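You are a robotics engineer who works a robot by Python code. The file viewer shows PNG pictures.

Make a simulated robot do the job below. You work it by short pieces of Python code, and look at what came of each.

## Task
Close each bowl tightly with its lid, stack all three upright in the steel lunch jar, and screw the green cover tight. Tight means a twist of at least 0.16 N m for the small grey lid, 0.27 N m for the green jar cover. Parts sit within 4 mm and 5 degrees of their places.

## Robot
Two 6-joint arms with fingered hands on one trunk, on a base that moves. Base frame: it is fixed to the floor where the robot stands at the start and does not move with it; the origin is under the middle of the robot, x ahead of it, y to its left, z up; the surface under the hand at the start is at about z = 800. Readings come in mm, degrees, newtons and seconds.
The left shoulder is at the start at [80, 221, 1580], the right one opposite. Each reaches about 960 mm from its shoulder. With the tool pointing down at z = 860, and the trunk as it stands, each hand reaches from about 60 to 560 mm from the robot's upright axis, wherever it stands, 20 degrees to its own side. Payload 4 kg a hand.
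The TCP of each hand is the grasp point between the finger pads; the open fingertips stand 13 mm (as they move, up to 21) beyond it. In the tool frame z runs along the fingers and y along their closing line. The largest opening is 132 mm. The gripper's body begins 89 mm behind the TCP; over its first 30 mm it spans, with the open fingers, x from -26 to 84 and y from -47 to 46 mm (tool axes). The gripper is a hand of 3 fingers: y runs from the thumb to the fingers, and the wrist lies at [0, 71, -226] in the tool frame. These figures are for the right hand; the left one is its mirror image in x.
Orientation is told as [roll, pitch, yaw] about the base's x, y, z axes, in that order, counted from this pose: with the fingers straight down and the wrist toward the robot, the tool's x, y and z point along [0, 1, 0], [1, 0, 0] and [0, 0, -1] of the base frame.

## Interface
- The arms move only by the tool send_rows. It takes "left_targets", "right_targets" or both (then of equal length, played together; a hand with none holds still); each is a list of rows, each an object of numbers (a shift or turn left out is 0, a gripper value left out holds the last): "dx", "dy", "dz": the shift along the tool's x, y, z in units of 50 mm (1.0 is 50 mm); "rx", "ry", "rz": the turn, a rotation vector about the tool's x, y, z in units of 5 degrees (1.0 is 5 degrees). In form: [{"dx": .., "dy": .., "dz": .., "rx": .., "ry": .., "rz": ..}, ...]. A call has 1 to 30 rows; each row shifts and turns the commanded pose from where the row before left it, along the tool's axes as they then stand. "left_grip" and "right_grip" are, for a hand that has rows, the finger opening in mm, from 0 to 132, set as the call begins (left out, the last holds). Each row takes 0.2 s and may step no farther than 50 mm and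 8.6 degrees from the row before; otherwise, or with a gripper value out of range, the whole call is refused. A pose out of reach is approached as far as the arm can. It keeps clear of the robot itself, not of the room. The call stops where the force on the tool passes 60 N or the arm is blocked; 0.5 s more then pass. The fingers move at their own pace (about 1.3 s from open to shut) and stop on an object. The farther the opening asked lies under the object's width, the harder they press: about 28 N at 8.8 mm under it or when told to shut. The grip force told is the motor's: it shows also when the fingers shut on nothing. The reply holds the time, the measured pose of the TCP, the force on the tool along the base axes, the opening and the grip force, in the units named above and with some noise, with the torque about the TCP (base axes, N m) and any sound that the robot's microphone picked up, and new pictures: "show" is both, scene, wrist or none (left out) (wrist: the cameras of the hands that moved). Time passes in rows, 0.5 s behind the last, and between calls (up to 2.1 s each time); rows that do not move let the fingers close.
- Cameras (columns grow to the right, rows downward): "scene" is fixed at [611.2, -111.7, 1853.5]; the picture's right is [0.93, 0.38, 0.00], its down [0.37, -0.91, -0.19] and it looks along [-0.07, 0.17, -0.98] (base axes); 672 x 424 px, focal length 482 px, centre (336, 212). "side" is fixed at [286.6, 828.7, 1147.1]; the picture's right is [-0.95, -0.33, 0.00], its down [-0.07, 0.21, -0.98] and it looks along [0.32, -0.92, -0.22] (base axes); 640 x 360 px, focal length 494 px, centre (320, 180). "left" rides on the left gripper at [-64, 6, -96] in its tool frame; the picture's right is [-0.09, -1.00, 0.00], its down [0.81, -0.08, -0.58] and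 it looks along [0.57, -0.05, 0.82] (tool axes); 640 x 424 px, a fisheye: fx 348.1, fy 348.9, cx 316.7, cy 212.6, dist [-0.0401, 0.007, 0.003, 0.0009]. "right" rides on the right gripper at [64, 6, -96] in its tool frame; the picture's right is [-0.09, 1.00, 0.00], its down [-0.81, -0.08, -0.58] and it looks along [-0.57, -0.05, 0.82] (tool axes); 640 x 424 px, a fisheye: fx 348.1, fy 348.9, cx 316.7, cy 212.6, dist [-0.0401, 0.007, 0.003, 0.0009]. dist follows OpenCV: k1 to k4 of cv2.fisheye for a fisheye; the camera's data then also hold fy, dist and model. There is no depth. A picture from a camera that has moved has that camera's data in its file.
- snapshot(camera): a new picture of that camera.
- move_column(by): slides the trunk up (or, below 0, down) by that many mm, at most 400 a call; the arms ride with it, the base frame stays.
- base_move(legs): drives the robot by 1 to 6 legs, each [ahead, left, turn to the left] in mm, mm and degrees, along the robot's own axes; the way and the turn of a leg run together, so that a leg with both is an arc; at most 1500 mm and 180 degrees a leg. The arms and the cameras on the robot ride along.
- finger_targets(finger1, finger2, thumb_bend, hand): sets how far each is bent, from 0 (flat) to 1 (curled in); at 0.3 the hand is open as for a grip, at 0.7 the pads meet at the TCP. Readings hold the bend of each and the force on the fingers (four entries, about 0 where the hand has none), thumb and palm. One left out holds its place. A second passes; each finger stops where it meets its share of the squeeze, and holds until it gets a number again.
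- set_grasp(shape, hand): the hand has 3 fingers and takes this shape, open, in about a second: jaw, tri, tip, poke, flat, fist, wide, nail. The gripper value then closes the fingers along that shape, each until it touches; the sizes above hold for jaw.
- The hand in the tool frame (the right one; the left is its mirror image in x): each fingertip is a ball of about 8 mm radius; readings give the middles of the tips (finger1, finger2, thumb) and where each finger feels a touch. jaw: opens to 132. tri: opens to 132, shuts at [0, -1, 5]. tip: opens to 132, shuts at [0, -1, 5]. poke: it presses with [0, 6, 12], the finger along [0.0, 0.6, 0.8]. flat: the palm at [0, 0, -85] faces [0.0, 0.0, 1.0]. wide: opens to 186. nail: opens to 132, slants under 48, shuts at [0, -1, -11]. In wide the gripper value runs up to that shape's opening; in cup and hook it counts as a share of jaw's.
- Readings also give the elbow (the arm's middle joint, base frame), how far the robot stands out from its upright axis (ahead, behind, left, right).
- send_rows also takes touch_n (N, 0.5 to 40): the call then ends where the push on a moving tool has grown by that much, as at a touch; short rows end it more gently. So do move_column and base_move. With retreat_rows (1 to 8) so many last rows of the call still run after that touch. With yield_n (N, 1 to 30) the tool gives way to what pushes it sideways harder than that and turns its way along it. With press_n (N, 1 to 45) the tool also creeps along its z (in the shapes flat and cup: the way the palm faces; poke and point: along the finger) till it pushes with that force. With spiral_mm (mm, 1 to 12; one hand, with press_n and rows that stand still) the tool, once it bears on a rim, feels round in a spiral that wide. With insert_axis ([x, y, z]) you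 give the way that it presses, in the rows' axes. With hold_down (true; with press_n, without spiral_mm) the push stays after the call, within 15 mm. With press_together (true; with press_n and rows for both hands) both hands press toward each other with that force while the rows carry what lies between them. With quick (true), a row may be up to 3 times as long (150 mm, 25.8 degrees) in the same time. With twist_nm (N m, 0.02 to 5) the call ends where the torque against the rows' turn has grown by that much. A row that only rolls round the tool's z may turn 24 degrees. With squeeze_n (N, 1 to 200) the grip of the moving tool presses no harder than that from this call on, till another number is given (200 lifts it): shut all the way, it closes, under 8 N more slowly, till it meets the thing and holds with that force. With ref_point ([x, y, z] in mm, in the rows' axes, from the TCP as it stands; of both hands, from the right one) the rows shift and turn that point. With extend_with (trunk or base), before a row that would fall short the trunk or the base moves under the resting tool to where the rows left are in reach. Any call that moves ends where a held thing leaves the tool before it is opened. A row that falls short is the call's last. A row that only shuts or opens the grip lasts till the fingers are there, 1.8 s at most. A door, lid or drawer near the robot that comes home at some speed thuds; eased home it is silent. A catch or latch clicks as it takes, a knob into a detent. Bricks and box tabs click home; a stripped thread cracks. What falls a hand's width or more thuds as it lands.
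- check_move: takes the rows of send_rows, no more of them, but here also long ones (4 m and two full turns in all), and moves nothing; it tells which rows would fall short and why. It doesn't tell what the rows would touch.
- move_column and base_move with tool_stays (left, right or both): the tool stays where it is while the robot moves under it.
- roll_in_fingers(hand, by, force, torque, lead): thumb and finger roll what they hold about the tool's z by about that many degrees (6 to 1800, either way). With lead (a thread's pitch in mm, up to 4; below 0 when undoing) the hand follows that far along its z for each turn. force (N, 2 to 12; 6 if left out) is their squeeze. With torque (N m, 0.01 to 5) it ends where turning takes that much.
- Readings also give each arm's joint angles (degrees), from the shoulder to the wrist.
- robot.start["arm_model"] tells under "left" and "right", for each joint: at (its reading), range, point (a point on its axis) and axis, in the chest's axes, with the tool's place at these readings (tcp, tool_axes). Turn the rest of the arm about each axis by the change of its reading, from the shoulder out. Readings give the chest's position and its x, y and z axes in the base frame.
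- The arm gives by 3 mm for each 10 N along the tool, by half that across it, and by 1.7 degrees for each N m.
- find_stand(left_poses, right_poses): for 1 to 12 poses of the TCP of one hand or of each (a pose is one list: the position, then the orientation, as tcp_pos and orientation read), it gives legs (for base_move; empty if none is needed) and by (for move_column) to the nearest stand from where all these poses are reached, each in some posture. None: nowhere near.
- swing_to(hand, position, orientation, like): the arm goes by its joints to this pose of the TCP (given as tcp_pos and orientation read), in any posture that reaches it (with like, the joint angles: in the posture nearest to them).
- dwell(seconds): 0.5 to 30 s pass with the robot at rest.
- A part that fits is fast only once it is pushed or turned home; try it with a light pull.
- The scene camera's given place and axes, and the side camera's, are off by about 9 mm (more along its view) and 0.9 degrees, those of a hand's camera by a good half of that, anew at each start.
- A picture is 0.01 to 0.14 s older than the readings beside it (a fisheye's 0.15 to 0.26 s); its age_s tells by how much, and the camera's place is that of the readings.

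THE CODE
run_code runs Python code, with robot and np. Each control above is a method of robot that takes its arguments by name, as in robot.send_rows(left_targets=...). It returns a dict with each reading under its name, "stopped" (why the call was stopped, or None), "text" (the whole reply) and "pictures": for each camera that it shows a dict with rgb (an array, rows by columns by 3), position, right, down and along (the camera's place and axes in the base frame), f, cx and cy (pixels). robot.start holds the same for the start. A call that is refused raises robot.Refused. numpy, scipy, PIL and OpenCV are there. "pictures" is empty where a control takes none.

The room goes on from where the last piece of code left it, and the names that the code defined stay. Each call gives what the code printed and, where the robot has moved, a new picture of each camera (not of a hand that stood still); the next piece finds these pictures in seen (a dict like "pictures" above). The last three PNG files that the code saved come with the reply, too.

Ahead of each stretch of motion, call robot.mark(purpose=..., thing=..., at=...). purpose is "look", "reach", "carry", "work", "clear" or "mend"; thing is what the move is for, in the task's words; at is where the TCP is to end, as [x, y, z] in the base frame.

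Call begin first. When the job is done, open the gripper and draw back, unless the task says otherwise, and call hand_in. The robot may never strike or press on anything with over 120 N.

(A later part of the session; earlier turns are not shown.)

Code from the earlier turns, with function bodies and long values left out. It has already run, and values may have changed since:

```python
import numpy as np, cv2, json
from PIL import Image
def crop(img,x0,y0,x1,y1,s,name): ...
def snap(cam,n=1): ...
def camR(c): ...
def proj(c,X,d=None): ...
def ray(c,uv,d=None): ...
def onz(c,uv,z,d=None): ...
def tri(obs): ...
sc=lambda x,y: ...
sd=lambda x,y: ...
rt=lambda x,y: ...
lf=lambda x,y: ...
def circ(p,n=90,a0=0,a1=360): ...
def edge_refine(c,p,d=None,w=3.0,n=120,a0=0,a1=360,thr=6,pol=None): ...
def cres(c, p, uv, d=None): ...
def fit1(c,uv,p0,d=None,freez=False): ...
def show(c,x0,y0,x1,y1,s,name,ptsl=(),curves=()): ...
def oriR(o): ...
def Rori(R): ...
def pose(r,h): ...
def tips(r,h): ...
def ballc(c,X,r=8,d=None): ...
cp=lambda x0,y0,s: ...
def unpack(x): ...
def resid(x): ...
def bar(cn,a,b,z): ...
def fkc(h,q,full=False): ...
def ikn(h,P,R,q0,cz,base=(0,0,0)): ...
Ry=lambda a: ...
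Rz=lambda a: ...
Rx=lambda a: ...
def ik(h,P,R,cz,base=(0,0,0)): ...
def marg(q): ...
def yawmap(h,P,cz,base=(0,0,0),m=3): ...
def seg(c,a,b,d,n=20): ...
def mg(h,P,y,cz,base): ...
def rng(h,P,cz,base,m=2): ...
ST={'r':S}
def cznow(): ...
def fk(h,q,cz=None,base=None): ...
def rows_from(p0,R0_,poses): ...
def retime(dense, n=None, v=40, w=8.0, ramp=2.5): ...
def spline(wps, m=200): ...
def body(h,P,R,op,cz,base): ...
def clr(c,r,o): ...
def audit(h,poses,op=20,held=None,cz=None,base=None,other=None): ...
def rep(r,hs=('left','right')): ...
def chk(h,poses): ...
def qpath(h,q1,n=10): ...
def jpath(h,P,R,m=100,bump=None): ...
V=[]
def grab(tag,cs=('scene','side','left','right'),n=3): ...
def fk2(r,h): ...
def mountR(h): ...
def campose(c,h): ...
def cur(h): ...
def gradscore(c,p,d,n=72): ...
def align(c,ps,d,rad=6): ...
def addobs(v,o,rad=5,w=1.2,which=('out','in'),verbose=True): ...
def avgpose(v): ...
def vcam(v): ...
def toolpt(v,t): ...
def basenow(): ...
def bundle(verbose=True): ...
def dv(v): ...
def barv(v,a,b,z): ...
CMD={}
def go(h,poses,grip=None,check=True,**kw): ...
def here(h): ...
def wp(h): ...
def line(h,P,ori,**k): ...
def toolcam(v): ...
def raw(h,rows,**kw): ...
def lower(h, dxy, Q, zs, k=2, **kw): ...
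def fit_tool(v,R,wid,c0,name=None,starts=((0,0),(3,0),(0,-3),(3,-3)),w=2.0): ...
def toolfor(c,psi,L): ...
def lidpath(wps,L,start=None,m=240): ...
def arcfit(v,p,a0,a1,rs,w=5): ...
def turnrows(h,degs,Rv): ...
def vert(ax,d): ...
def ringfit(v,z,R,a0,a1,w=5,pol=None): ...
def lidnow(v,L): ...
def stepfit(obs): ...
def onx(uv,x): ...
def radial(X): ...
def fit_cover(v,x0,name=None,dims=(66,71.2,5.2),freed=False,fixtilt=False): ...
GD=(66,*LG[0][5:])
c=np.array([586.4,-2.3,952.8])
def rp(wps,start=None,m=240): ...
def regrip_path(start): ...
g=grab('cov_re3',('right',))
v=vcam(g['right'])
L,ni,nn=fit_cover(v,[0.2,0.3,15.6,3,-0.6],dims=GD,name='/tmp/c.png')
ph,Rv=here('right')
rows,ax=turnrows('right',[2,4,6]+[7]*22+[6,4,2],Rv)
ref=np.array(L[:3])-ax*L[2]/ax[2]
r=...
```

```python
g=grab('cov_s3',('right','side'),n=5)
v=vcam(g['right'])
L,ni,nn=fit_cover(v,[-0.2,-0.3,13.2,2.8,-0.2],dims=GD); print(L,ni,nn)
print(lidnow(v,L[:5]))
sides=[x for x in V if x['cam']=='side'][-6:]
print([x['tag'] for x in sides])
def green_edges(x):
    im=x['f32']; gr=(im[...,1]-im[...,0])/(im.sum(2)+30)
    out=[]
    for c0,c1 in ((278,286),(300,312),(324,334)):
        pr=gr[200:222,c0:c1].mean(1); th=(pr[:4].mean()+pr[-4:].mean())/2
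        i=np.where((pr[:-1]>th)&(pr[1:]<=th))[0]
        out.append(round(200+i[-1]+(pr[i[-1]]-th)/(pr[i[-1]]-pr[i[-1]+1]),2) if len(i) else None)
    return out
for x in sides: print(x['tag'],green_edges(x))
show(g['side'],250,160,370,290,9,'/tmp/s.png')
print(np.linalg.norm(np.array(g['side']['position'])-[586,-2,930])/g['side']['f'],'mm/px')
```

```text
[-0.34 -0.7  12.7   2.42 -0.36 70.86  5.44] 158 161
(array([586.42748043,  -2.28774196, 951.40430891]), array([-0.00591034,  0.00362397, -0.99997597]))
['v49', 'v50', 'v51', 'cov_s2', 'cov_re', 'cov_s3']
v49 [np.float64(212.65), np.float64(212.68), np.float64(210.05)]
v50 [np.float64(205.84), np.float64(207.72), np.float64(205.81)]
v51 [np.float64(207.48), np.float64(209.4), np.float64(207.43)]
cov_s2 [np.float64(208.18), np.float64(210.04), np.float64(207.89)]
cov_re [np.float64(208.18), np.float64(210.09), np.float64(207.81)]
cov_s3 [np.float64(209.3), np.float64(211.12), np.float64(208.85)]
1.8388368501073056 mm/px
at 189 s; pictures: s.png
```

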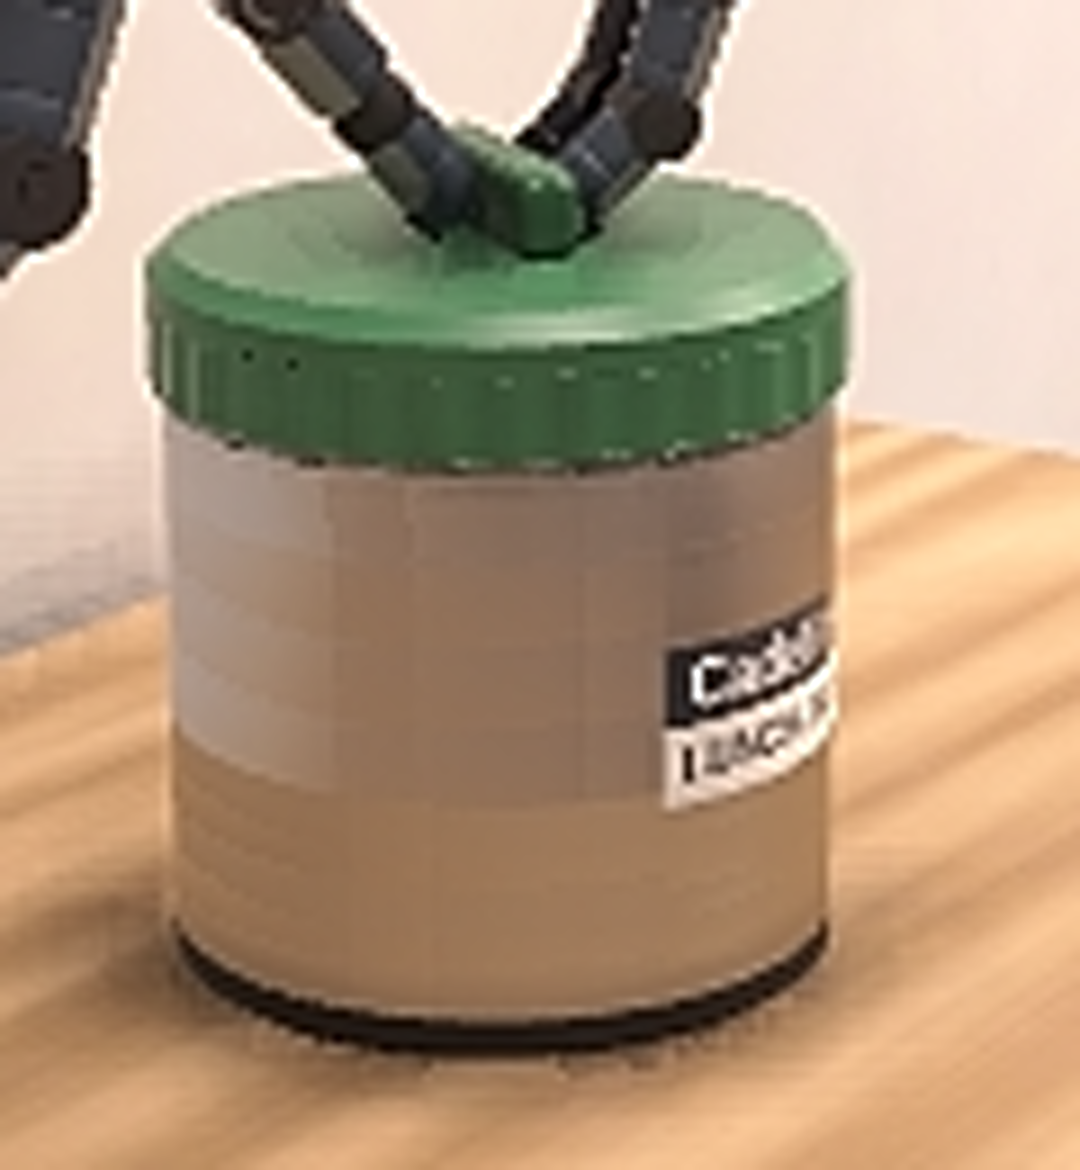

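```python
c2=np.array([587.7,-1.3,950.8])
def regrip_path2(start,psi0):
    wps=[[*c[:2],c2[2]+1,psi0,2.5],[*c[:2],c2[2]+8,psi0+1.2,2.5],[*c[:2],c2[2]+9,psi0+20,2.5],[*(c[:2]+c2[:2])/2,c2[2]+8,-30,2.5],[*c2[:2],c2[2]+6,10,2.5],[*c2[:2],c2[2]+4.0,psi0+180.5,2.5]]
    return retime(rp(wps,start=start),v=5,w=20,ramp=3.0)
robot.mark(purpose='reach',thing='green cover',at=[587.0,-2.2,967.0])
r=raw('right',[vert(ax,-4.5),vert(ax,-4)])
CMD['right']=here('right')
assert abs(r['right_wrist_force'][2])<8
ps=regrip_path2(CMD['right'],Rori(CMD['right'][1])[2])
print(ps[-1][0],Rori(ps[-1][1]))
r=go('right',ps,grip=76,quick=True)
g=grab('cov_re4',('right',))
v=vcam(g['right'])
L,ni,nn=fit_cover(v,[0.2,0.5,17.2,2.5,0],dims=GD,name='/tmp/c.png'); print(L,ni,nn)
print(lidnow(v,L[:5]))
```

```text
t 190.1 stopped: None | chest z 1580.9 base [16.0, -2.9, 0.3]
  right [587.2, -3.0, 964.7] [0.0, -2.7, -143.2] F [-0.5, 0.4, 2.1] T [-0.07, 0.02, 0.07] open 12.6 grip 27.9 [14.7, 14.4, 0.0, 0.1, 28.3, 0.1] q [-22.5, 14.6, 0.0, 76.0, 10.6, -54.5, 162.4]
  extra {'right_touch': [[10.8, 6.3, 3.8], [-11.6, 6.8, 3.7], [0.4, -7.3, 3.9]], "right joints allow a turn about the tool's z of": [0.0, -130.0]}
[586.99101135  -2.21614177 968.96467505] [ 0.        -2.5       37.2553313]
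t 194.0 stopped: None | chest z 1582.7 base [16.0, -2.9, 0.3]
  right [588.0, -3.2, 966.5] [0.0, -2.6, 37.0] F [-0.2, 0.2, 0.0] T [0.01, -0.01, 0.02] open 74.8 grip 0.1 [0.0, 0.0, 0.1, 0.0, 0.0, 0.1] q [-25.3, 39.3, 0.0, 37.1, -7.8, -112.8, -12.4]
  extra {"right joints allow a turn about the tool's z of": [180.0, -160.0]}
[ 0.15 -1.14 16.93  2.63 -0.12 70.86  5.44] 188 193
(array([586.8828051 ,  -4.11332145, 950.47841178]), array([ 0.00058555, -0.00368488, -0.99999304]))
at 194 s; pictures: scene, right, side, c.png
```

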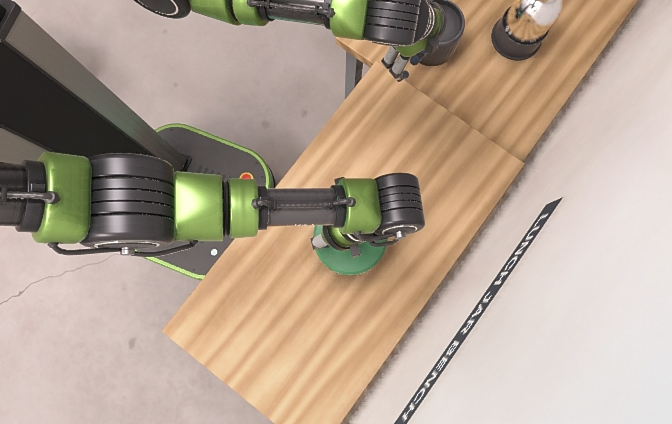

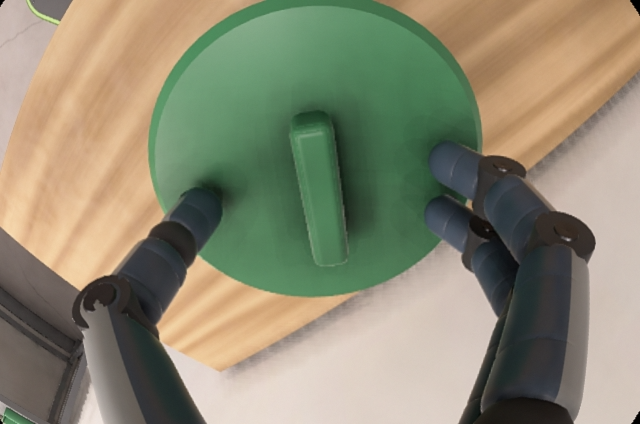

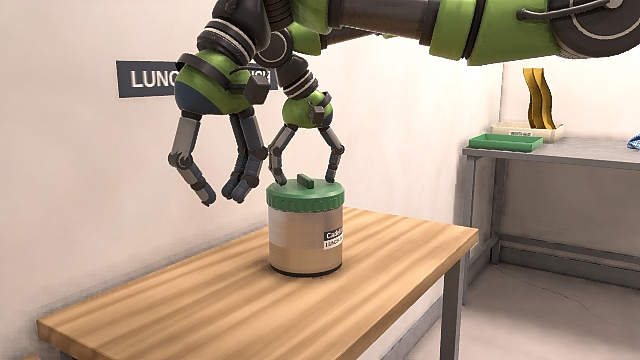

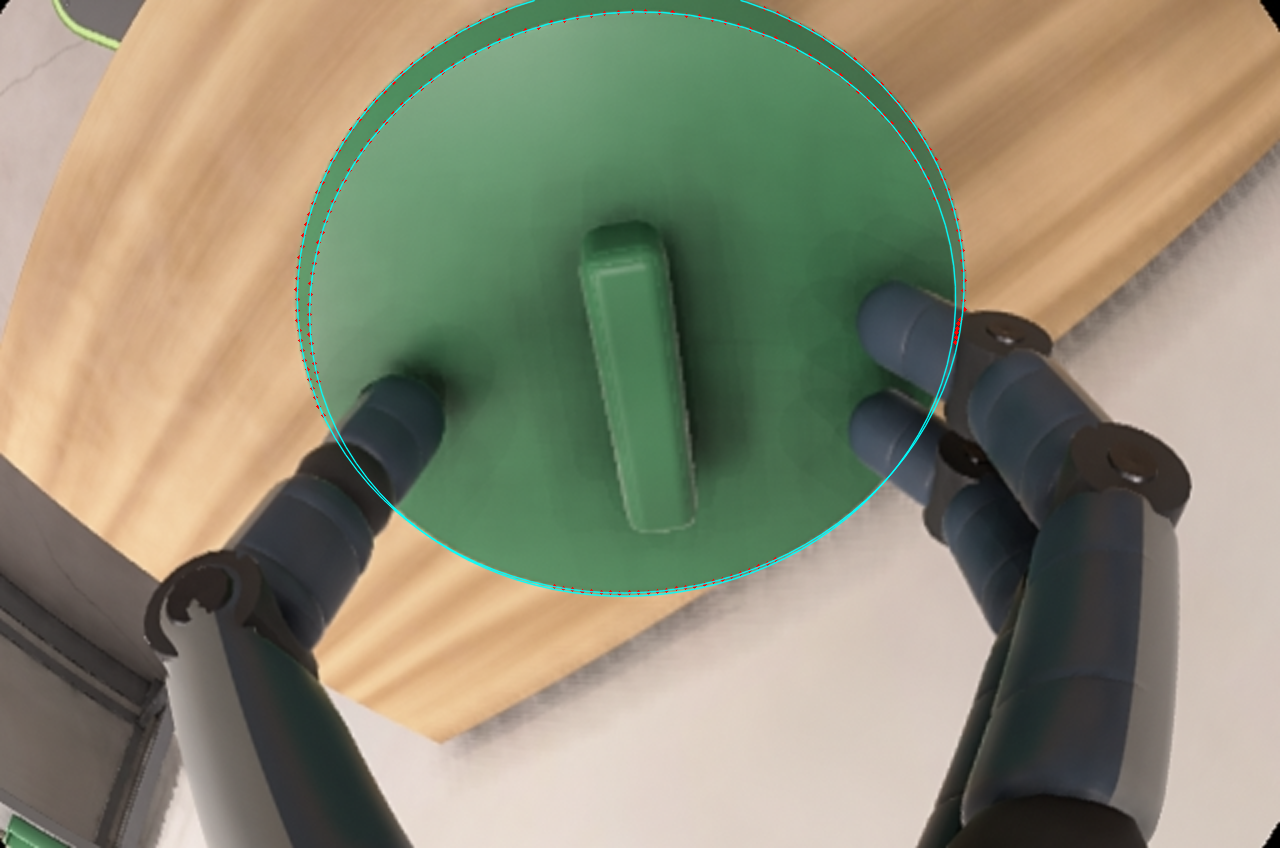

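```python
r=raw('right',[dict(dy=-0.7/50),dict(dz=0.0),dict(dz=0.0),dict(dz=0.0),dict(dz=0.0)],grip=0)
g=grab('cov_re5',('right',))
v=vcam(g['right'])
L,ni,nn=fit_cover(v,[0.2,-0.5,16,2.6,-0.1],dims=GD); print(L,ni,nn)
print(lidnow(v,L[:5]))
```

```text
t 198.2 stopped: None | chest z 1582.7 base [15.9, -2.9, 0.3]
  right [586.8, -4.1, 967.4] [0.0, -2.6, 37.0] F [-1.0, 0.0, -0.5] T [0.0, 0.0, 0.07] open 10.9 grip 27.7 [12.9, 13.2, 0.1, 0.1, 27.1, 0.0] q [-25.3, 39.2, 0.0, 37.1, -7.8, -112.7, -12.4]
  extra {'left_mean force': [-0.2, -0.26, 0.28], 'right_mean force': [-0.83, -0.35, 0.1], 'right_touch': [[10.9, 7.5, 5.6], [-12.3, 8.5, 5.5], [-0.1, -5.9, 2.6]], "right joints allow a turn about the tool's z of": [180.0, -160.0]}
[ 1.05  0.45 16.05  2.68 -0.16 70.86  5.44] 184 184
(array([586.97363543,  -2.24935665, 951.6031991 ]), array([ 0.00128061, -0.00358611, -0.99999275]))
at 198 s; pictures: scene, right, side
```

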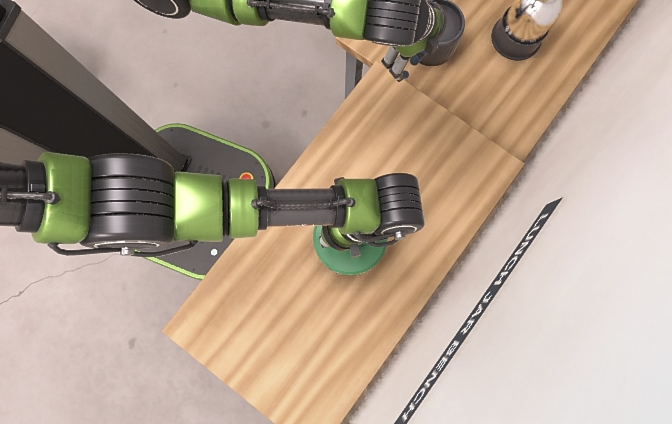

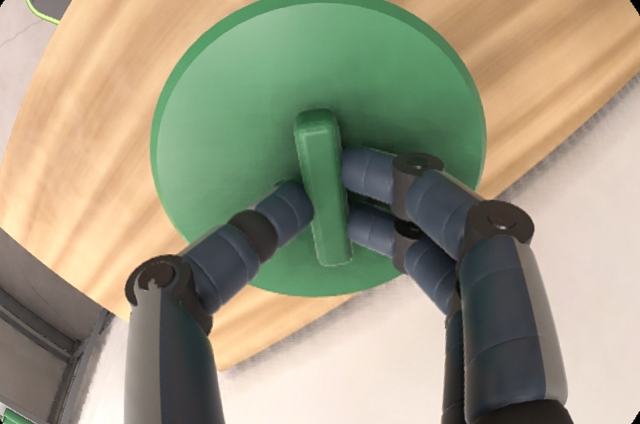

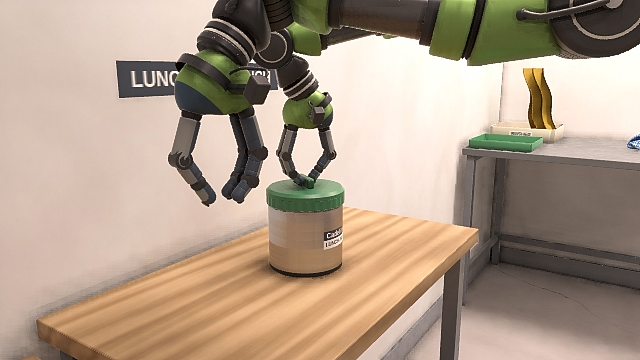

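```python
ph,Rv=here('right')
rows,ax=turnrows('right',[2,4]+[6]*27+[3],Rv)
ref=np.array(L[:3])-ax*L[2]/ax[2]; ref[1]-=0.5; ref[0]-=0.3; print(ax,ref)
robot.mark(purpose='work',thing='green cover',at=[float(x) for x in ph-[0,0,4]])
r=raw('right',rows,press_n=22,insert_axis=ax.round(4).tolist(),twist_nm=0.33,ref_point=[float(x) for x in ref],show='both')
print([l for l in r['text'].split('\n') if 'sound' in l or 'stop' in l or 'heard' in l])
```

```text
[ 0.00084134 -0.04561777  0.99895861] [0.73648235 0.68292851 0.        ]
t 200.1 stopped: stopped in row 6 (right hand): the torque grew by the amount asked; the commanded pose is now the measured one | chest z 1581.7 base [16.0, -2.8, 0.3]
  right [588.4, -0.5, 965.3] [-0.2, -2.6, 15.0] F [-4.4, 3.2, 5.0] T [-0.01, -0.04, 0.04] open 13.6 grip 27.8 [14.4, 13.7, 0.1, 0.1, 32.5, 0.0] q [-23.1, 41.1, 0.0, 33.4, 5.3, -111.4, 8.6]
  extra {'right_touch': [[10.8, 6.9, 4.2], [-12.1, 8.0, 4.2], [1.0, -6.9, 3.1]], "right joints allow a turn about the tool's z of": [160.0, -180.0], 'stopped in row 6 (right hand)': 'the torque grew by the amount asked; the commanded pose is now the measured one'}
['stopped in row 6 (right hand): the torque grew by the amount asked; the commanded pose is now the measured one']
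at 200 s; pictures: scene, right, side
```

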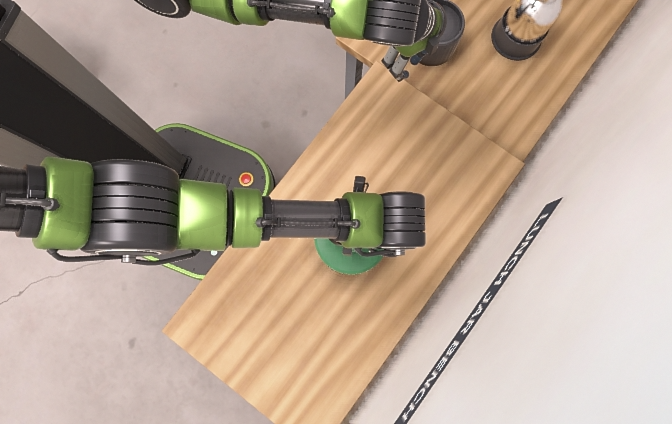

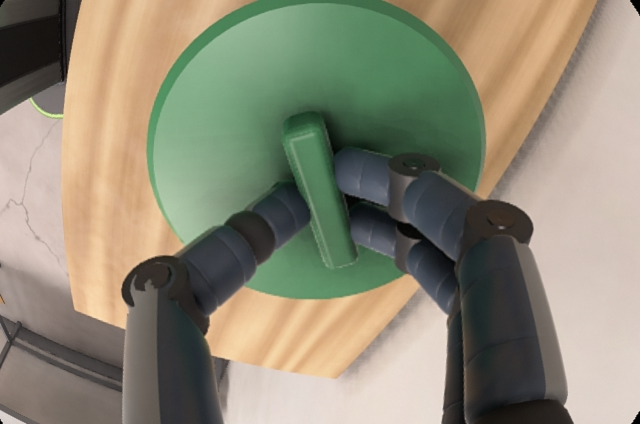

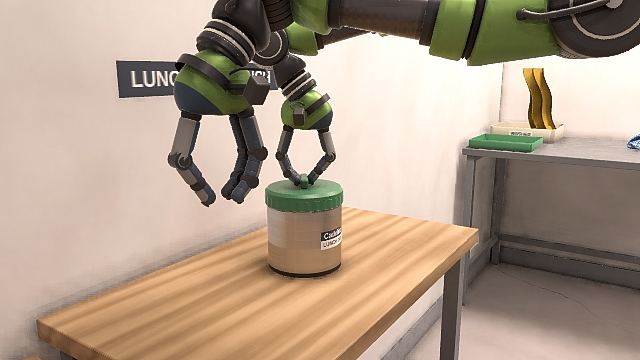

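```python
g=grab('cov_s4',('right','side','scene'),n=5)
v=vcam(g['right'])
L,ni,nn=fit_cover(v,[0.5,-0.5,14,2.6,-0.1],dims=GD,name='/tmp/c.png'); print(L,ni,nn)
print(lidnow(v,L[:5]))
print(green_edges(g['side']))
show(g['side'],250,160,370,290,9,'/tmp/s.png')
sd=g['side']
def lab(x):
    im=x['f32'].sum(2)
    pr=im[232:238,312:334].mean(0); d=np.diff(pr); i=np.argmin(d); w=-np.minimum(d[i-1:i+2],0); e=312+.5+(np.arange(i-1,i+2)*w).sum()/w.sum()
    # jar silhouette at the black foot
    pr=im[222:232,258:278].mean(0); d=np.diff(pr); i=np.argmin(d); w=-np.minimum(d[i-1:i+2],0); l=258+.5+(np.arange(i-1,i+2)*w).sum()/w.sum()
    pr=im[216:226,334:352].mean(0); d=np.diff(pr); i=np.argmax(d); w=np.maximum(d[i-1:i+2],0); r_=334+.5+(np.arange(i-1,i+2)*w).sum()/w.sum()
    return round(e,2),round(l,2),round(r_,2),round(np.degrees(np.arcsin((e-(l+r_)/2)/((r_-l)/2))),1)
for x in [x for x in V if x['cam']=='side'][-5:]: print(x['tag'],lab(x))
```

```text
[ 1.04 -0.46 14.59  2.76 -0.23 70.86  5.44] 183 183
(array([588.24999915,   0.4801321 , 951.01261677]), array([-0.00111282, -0.00783714, -0.99996867]))
[np.float64(209.68), np.float64(211.11), np.float64(208.74)]
v51 (np.float64(323.5), np.float64(268.6), np.float64(342.3), np.float64(29.3))
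cov_s2 (np.float64(327.5), np.float64(268.57), np.float64(342.3), np.float64(36.8))
cov_re (np.float64(327.53), np.float64(268.52), np.float64(342.29), np.float64(36.9))
cov_s3 (np.float64(327.5), np.float64(268.5), np.float64(342.19), np.float64(37.0))
cov_s4 (np.float64(320.5), np.float64(267.15), np.float64(341.08), np.float64(26.3))
at 200 s; pictures: c.png, s.png
```

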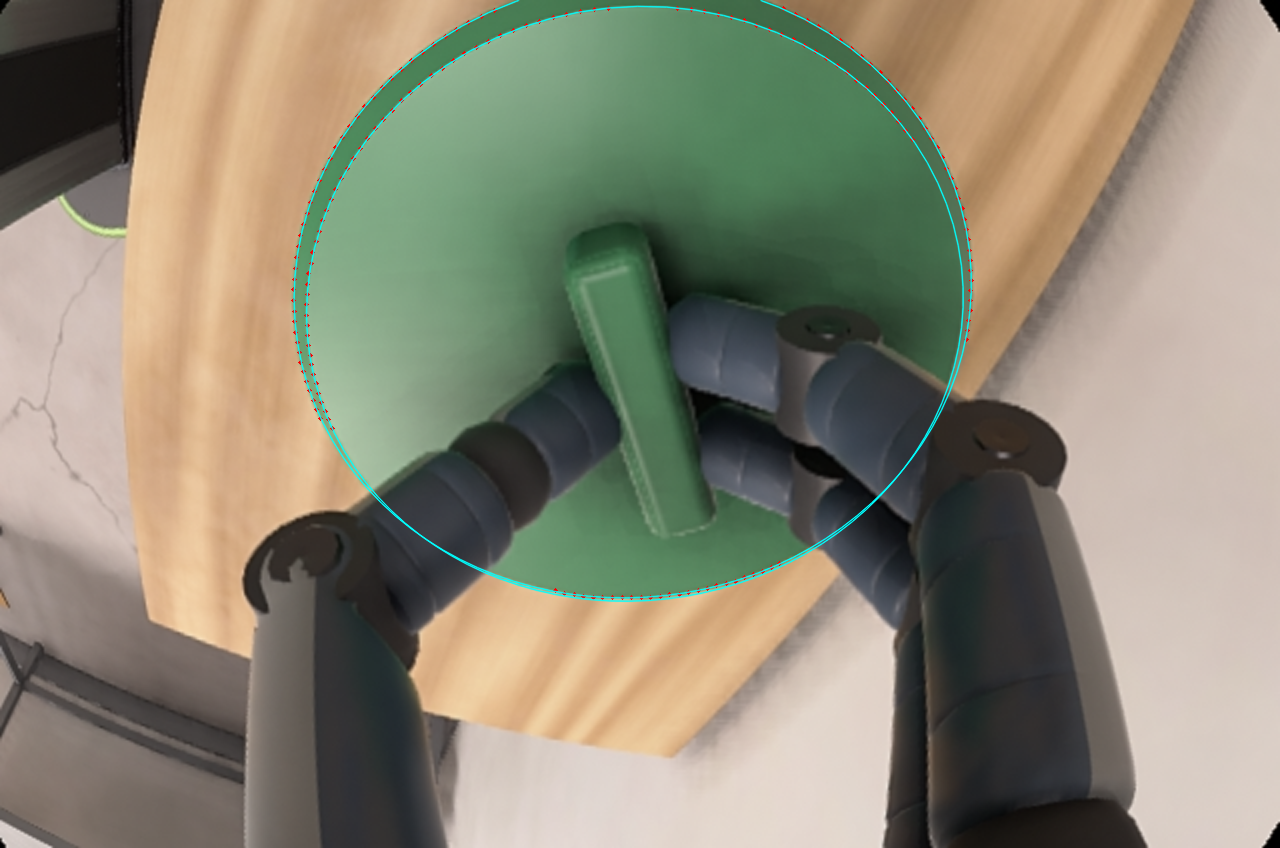

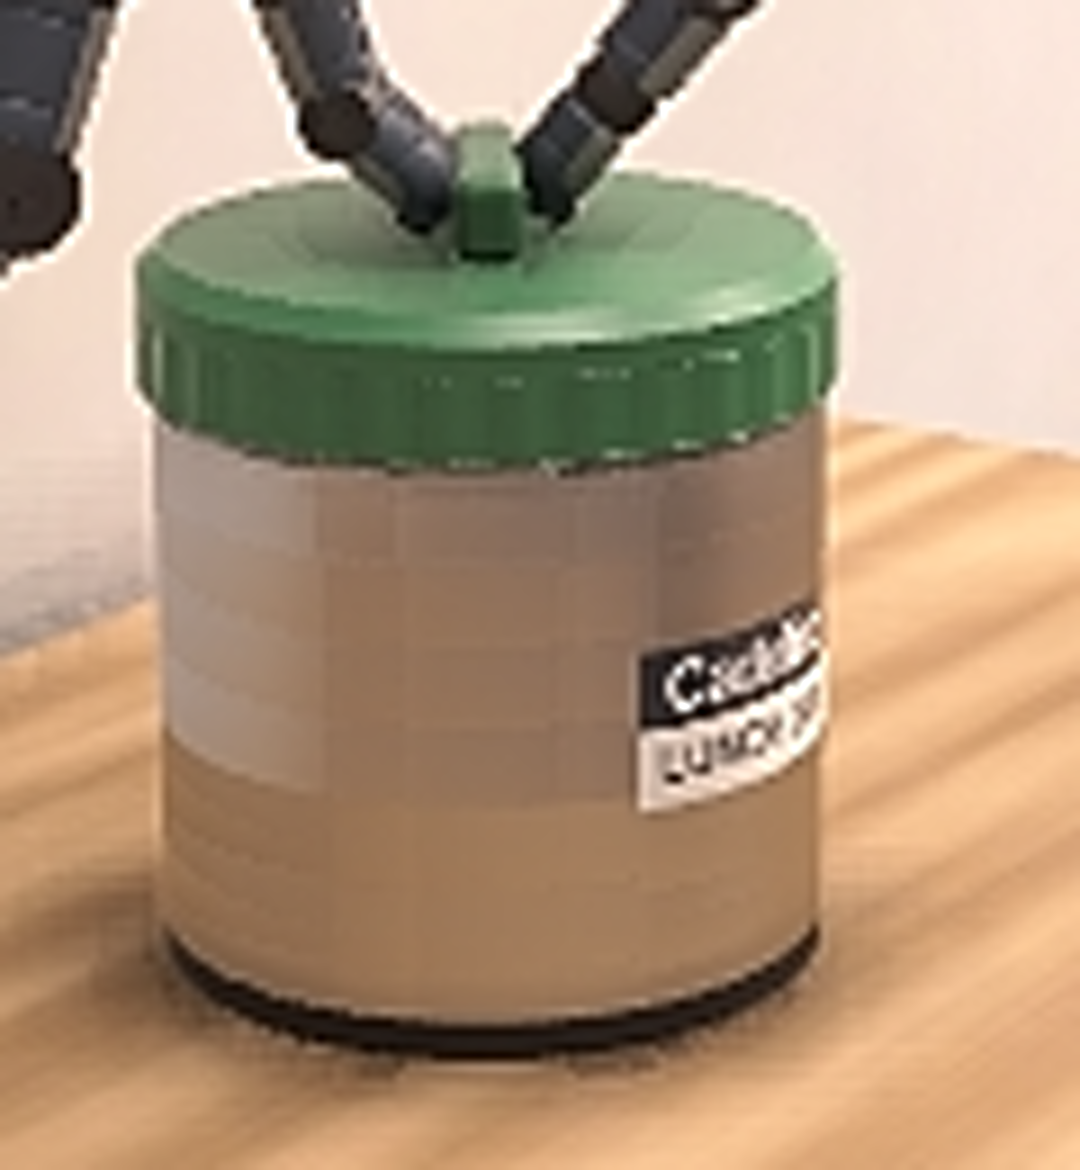

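```python
ph,Rv=here('right')
rows,ax=turnrows('right',[0,0,1,2,3,3,3,2,1,0],Rv)
sh=Rv.T@np.array([-0.7,0.5,0]); rows[0].update(dx=float(sh[0]/50),dy=float(sh[1]/50))
ref=np.array(L[:3])-ax*L[2]/ax[2]; print(ax,ref)
robot.mark(purpose='work',thing='green cover',at=[float(x) for x in ph-[0,0,2]])
r=raw('right',rows,press_n=36,insert_axis=ax.round(4).tolist(),twist_nm=0.6,ref_point=[float(x) for x in ref])
print([l for l in r['text'].split('\n') if 'sound' in l or 'stop' in l or 'heard' in l])
g=grab('cov_s5',('right','side'),n=5)
v=vcam(g['right'])
L,ni,nn=fit_cover(v,[0.5,-0.5,13,2.6,-0.1],dims=GD); print(L,ni,nn)
print(lidnow(v,L[:5])); print(green_edges(g['side']))
show(g['side'],250,160,370,290,9,'/tmp/s.png')
```

```text
[ 0.00327144 -0.04505719  0.99897905] [0.99222094 0.19805618 0.        ]
t 203.6 stopped: None | chest z 1581.5 base [15.9, -2.9, 0.3]
  right [588.7, -0.9, 962.8] [-0.2, -3.0, 0.7] F [-9.0, -3.9, 33.8] T [-0.07, 0.0, 0.53] open 15.5 grip 27.6 [14.1, 20.7, 0.0, 0.0, 44.6, 0.1] q [-21.9, 41.7, 0.0, 31.4, 13.1, -107.9, 21.3]
  extra {'right_touch': [[10.5, 4.2, 3.6], [-13.4, 9.9, 4.4], [1.1, -7.9, 1.5]], "right joints allow a turn about the tool's z of": [150.0, -200.0]}
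[]
[ 1.06 -1.01 12.52  3.12 -0.09 70.86  5.44] 184 184
(array([588.37785414,   0.41598261, 950.30472765]), array([-0.00166442, -0.00576993, -0.99998197]))
[np.float64(209.96), np.float64(211.62), np.float64(209.23)]
at 204 s; pictures: scene, right, side, s.png
```

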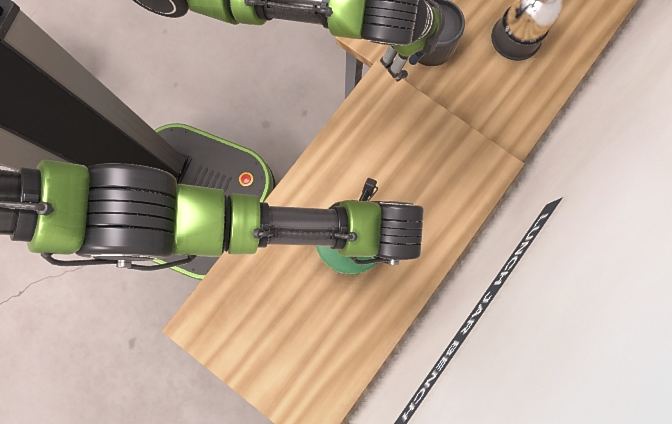

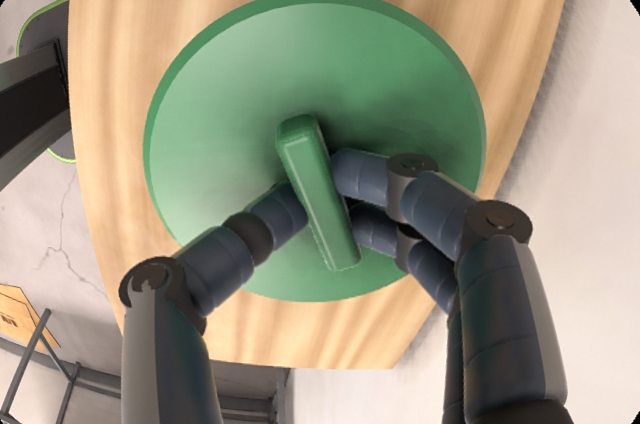

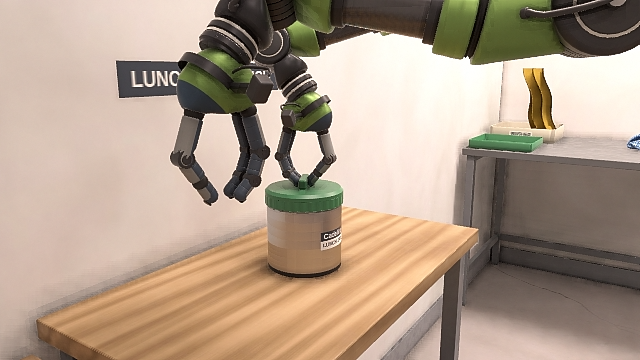

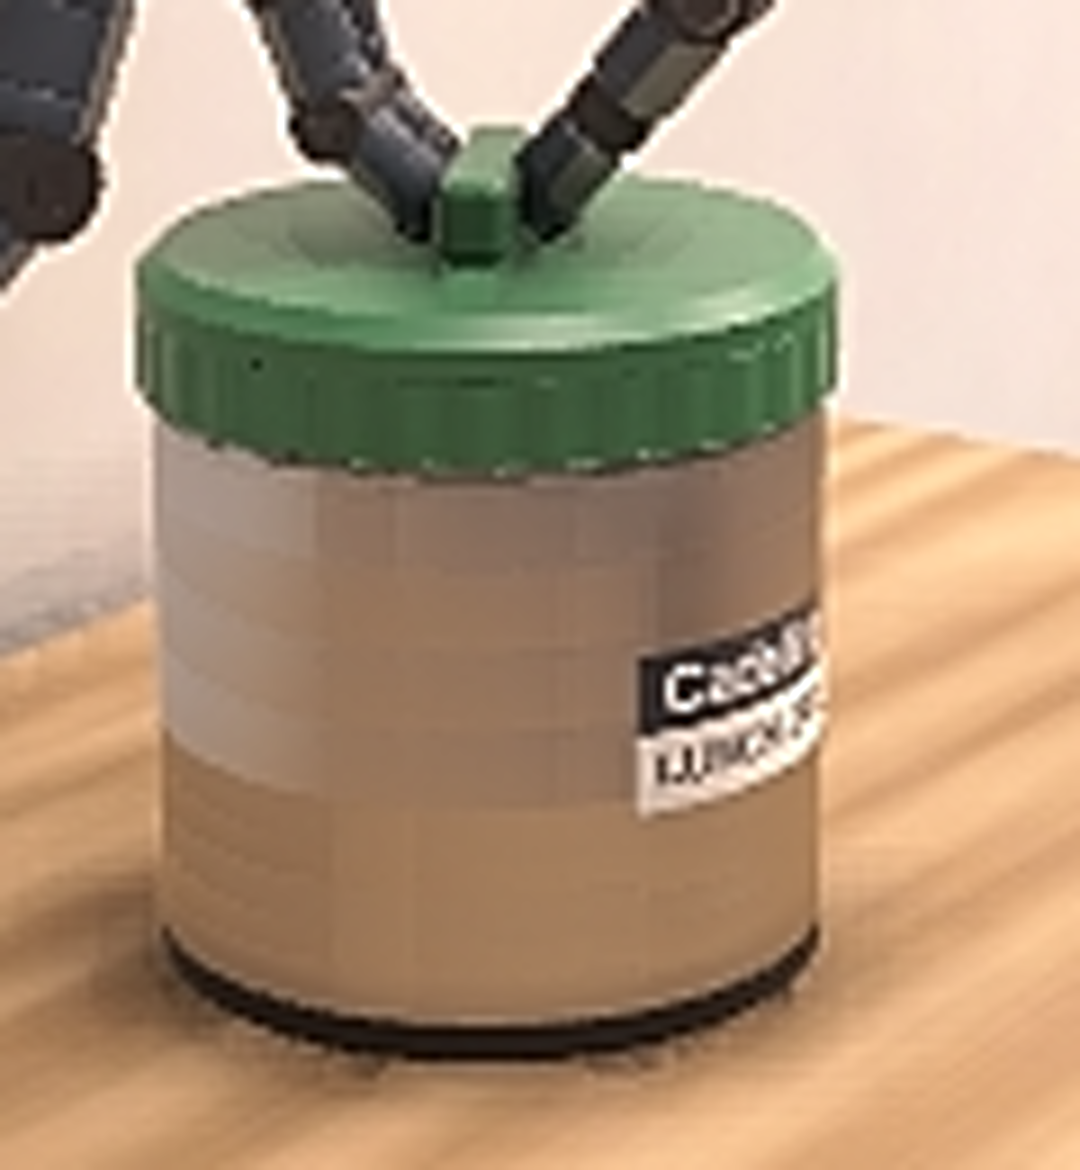

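```python
ph,Rh=here('right')
t=robot.check_move(right_targets=[dict(dz=0.0)])['text']; print(t[:300])
tips=np.array(ST['r']['right_fingertips']); print((ph+tips@Rh.T).round(1))
import re,ast
ct=np.array(ast.literal_eval(re.search(r'\(base frame\): (\[\[.*\]\])',t).group(1)))
off=(ct-(ph+tips@Rh.T)).mean(0); print(off)
CMD['right']=(ph+off,Rh)
w0=wp('right'); print(np.round(w0,1))
wps=[w0,[ph[0]+.5,ph[1],ph[2]+6,0,-2.5,0.7],[ph[0]+1,ph[1]-1,ph[2]+24,0,-2.5,-4],[580,-25,1010,0,-6,-35],[540,-90,1040,0,-14,-60],[490,-160,1050,0,-20,-70]]
dense=spline(wps)
# slow first part while the fingers open, then flowing
k=next(i for i,(p,R) in enumerate(dense) if p[2]>ph[2]+6)
ps=retime(dense[:k+1],n=3,ramp=1.0)+retime(dense[k:],v=32,w=8,ramp=3)
audit('right',ps,50)
for P,R in ps: print(P.round(1),np.round(Rori(R),1))
print(robot.check_move(right_targets=rows_from(*CMD['right'],ps))['text'][:400])
```

```text
every row is in reach
right fingertips at the last pose, as now bent (base frame): [[597.0, 9.0, 945.0], [601.0, -15.0, 944.0], [575.0, -3.0, 945.0]]
[[597.7  11.4 960.3]
 [603.1 -12.3 959.8]
 [576.1  -0.4 959.7]]
[ -1.29818128  -2.57968539 -15.2478458 ]
[587.4  -3.2 947.6  -0.2  -3.    0.7]
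right 16 rows; margins [0, 7, 8, 4, 2, 1, 1, 3, 4, 4, 5, 5, 5, 4, 4, 3] {'wall': (103, 'wrist', 4), 'table': (138, 'tip', 0), 'jar': (0, 'tip', 0), 'arm': (179, 'wrist/wrist', 2)}
[588.2  -1.8 954.9] [-0.1 -2.8  0.7]
[588.9  -0.9 962.3] [-0.  -2.6  0.7]
[589.3  -0.6 969.7] [ 0.  -2.5  0.7]
[589.6  -1.  979.7] [ 0.  -2.5 -1.2]
[589.5  -2.5 990.4] [-0.  -2.6 -6.3]
[587.9  -6.8 996.7] [ -0.   -3.2 -14.1]
[ 585.6  -12.3 1001.1] [ -0.   -4.1 -21.7]
[ 582.7  -19.  1005.7] [ -0.   -5.1 -29.4]
[ 578.6  -27.8 1012. ] [ -0.   -6.4 -37. ]
[ 570.5  -42.1 1020.6] [ -0.   -8.3 -44.5]
[ 558.7  -61.1 1029.9] [ -0.  -10.7 -51.9]
[ 543.3  -85.  1038.7] [ -0.  -13.5 -58.9]
[ 526.3 -110.3 1044.3] [ -0.  -16.  -64.1]
[ 508.5 -135.2 1048.4] [ -0.  -18.1 -68. ]
[ 496.2 -151.8 1049.8] [ -0.  -19.4 -69.6]
[ 490. -160. 1050.] [  0. -20. -70.]
every row is in reach
right fingertips at the last pose, as now bent (base frame): [[502.0, -163.0, 1050.0], [481.0, -175.0, 1051.0], [484.0, -147.0, 1044.0]]
at 204 s; pictures: scene, side
```

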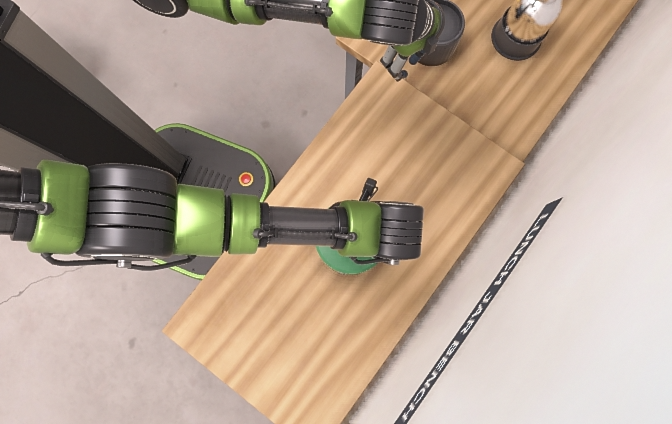

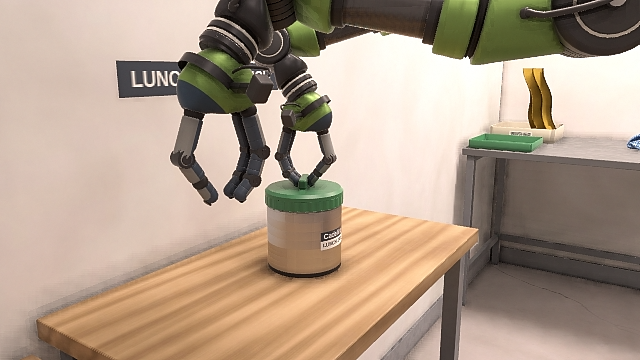

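```python
ps=retime(dense[:k+1],n=4,ramp=1.0)+retime(dense[k:],v=32,w=8,ramp=3)
robot.mark(purpose='clear',thing='green cover',at=[490.0,-160.0,1050.0])
r=go('right',ps,grip=50)
print([l for l in r['text'].split('\n') if 'sound' in l or 'stop' in l or 'heard' in l])
g=grab('final',('scene','side'),n=5)
print(green_edges(g['side']))
show(g['side'],250,160,370,290,9,'/tmp/s.png')
show(g['scene'],290,180,420,300,8,'/tmp/t.png')
first=[x for x in V if x['cam']=='scene'][0]; firsts=[x for x in V if x['cam']=='side'][0]
Image.fromarray(np.vstack([np.hstack([first['rgb'],g['scene']['rgb']]),np.pad(np.hstack([firsts['rgb'],g['side']['rgb']]),((0,0),(0,64),(0,0)))])).save('/tmp/cmp.png')
```

```text
t 208.2 stopped: None | chest z 1580.5 base [15.9, -2.9, 0.3]
  right [487.6, -158.4, 1050.6] [-0.5, -19.8, -71.2] F [-0.3, 0.3, 0.2] T [-0.01, -0.01, 0.01] open 50.2 grip 0.0 [0.0, 0.0, 0.0, 0.0, 0.0, 0.1] q [-10.6, 3.0, 0.0, 106.6, 21.5, -111.4, 89.6]
  extra {"right joints allow a turn about the tool's z of": [80.0, 0.0]}
[]
[np.float64(210.01), np.float64(211.61), np.float64(209.2)]
at 208 s; pictures: scene, right, side, s.png, t.png, cmp.png
```

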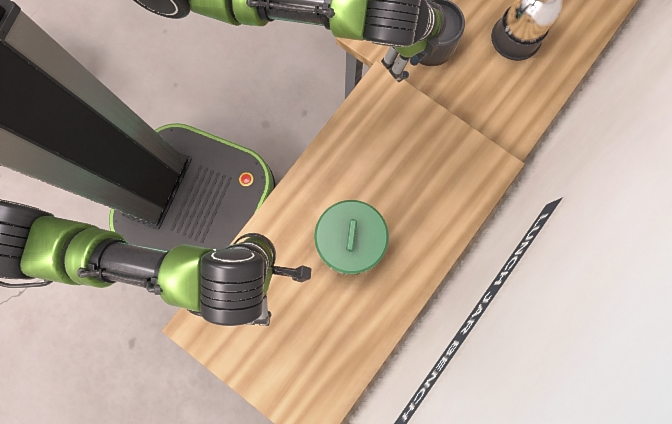

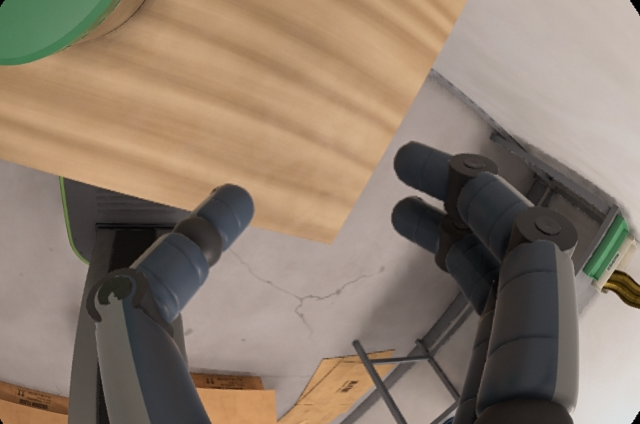

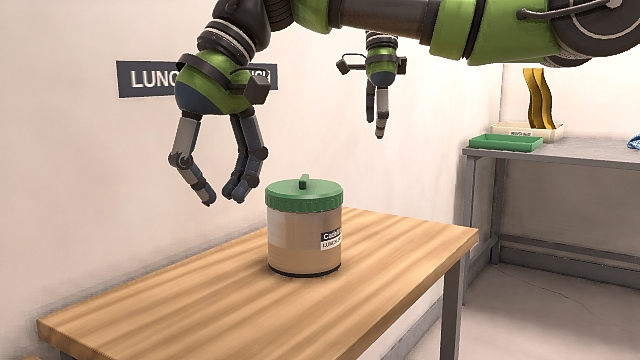

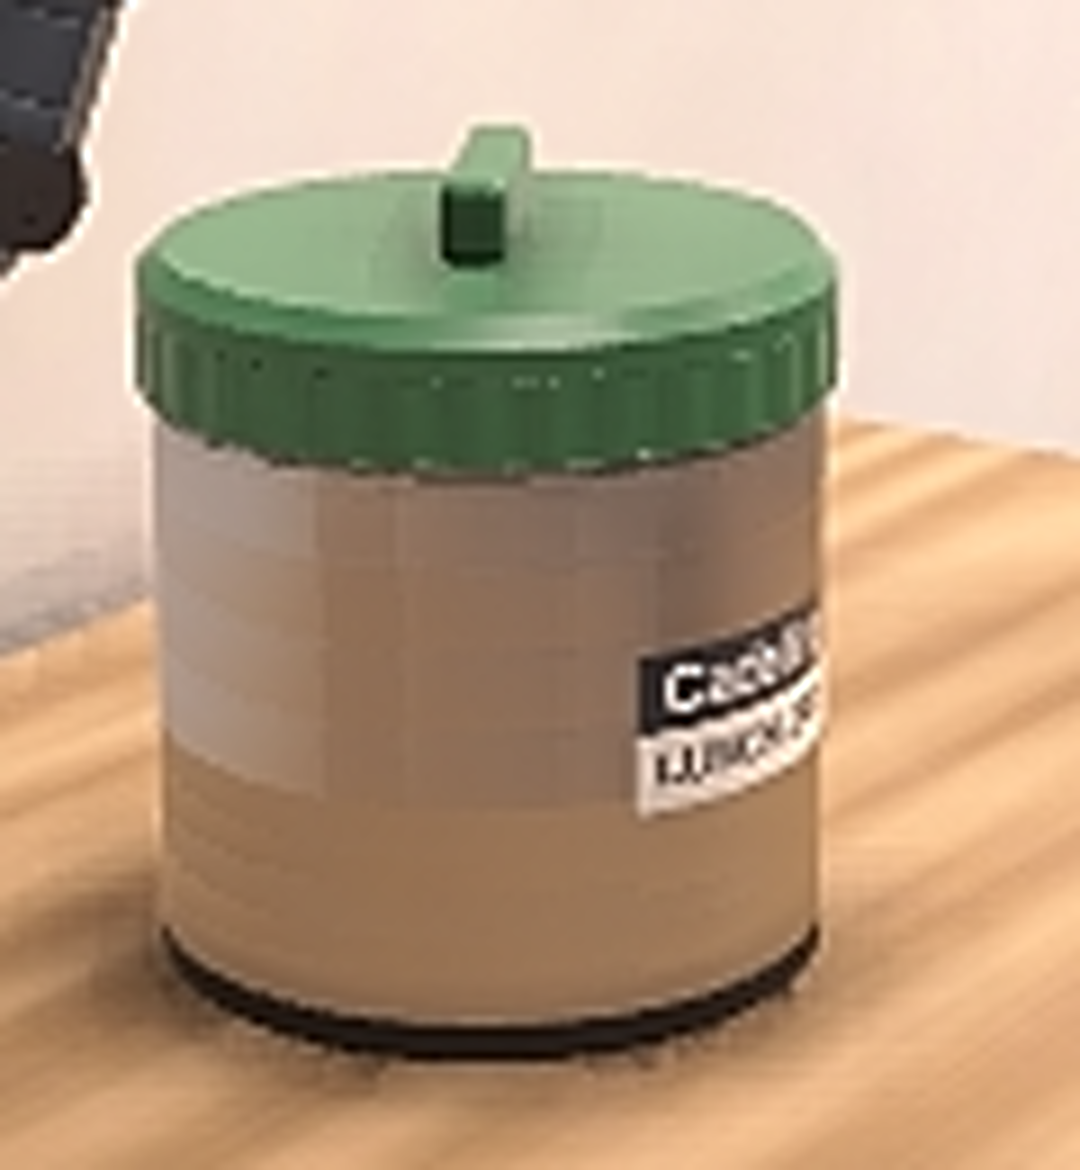

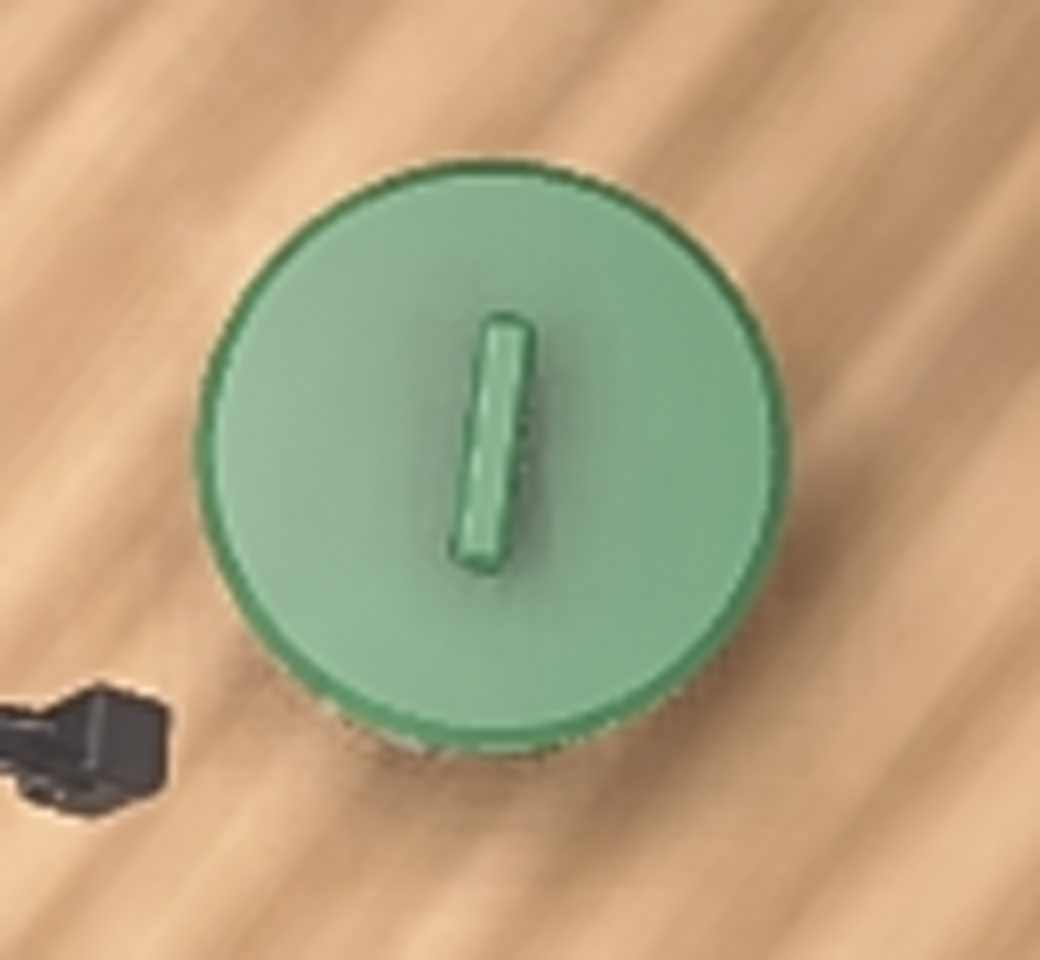

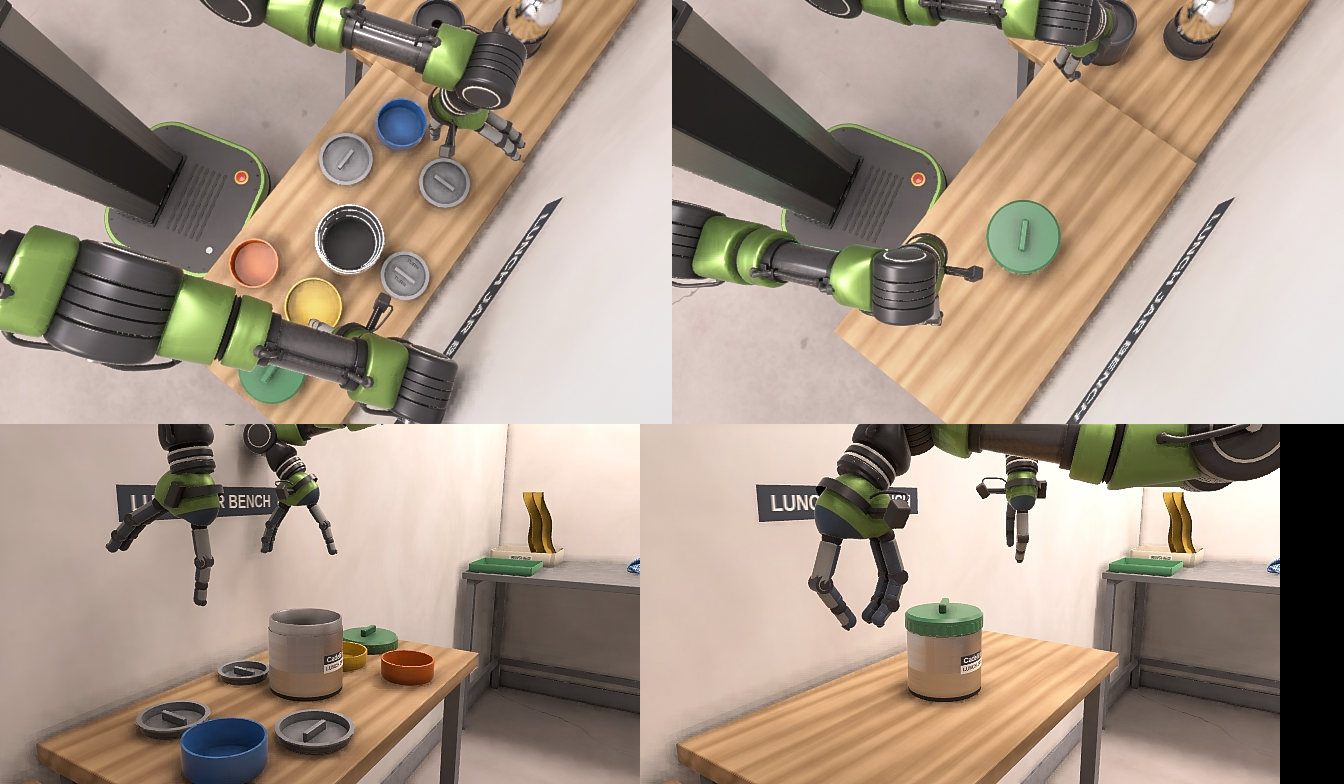

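Request:
hand_in()

```text
Handed in.
```

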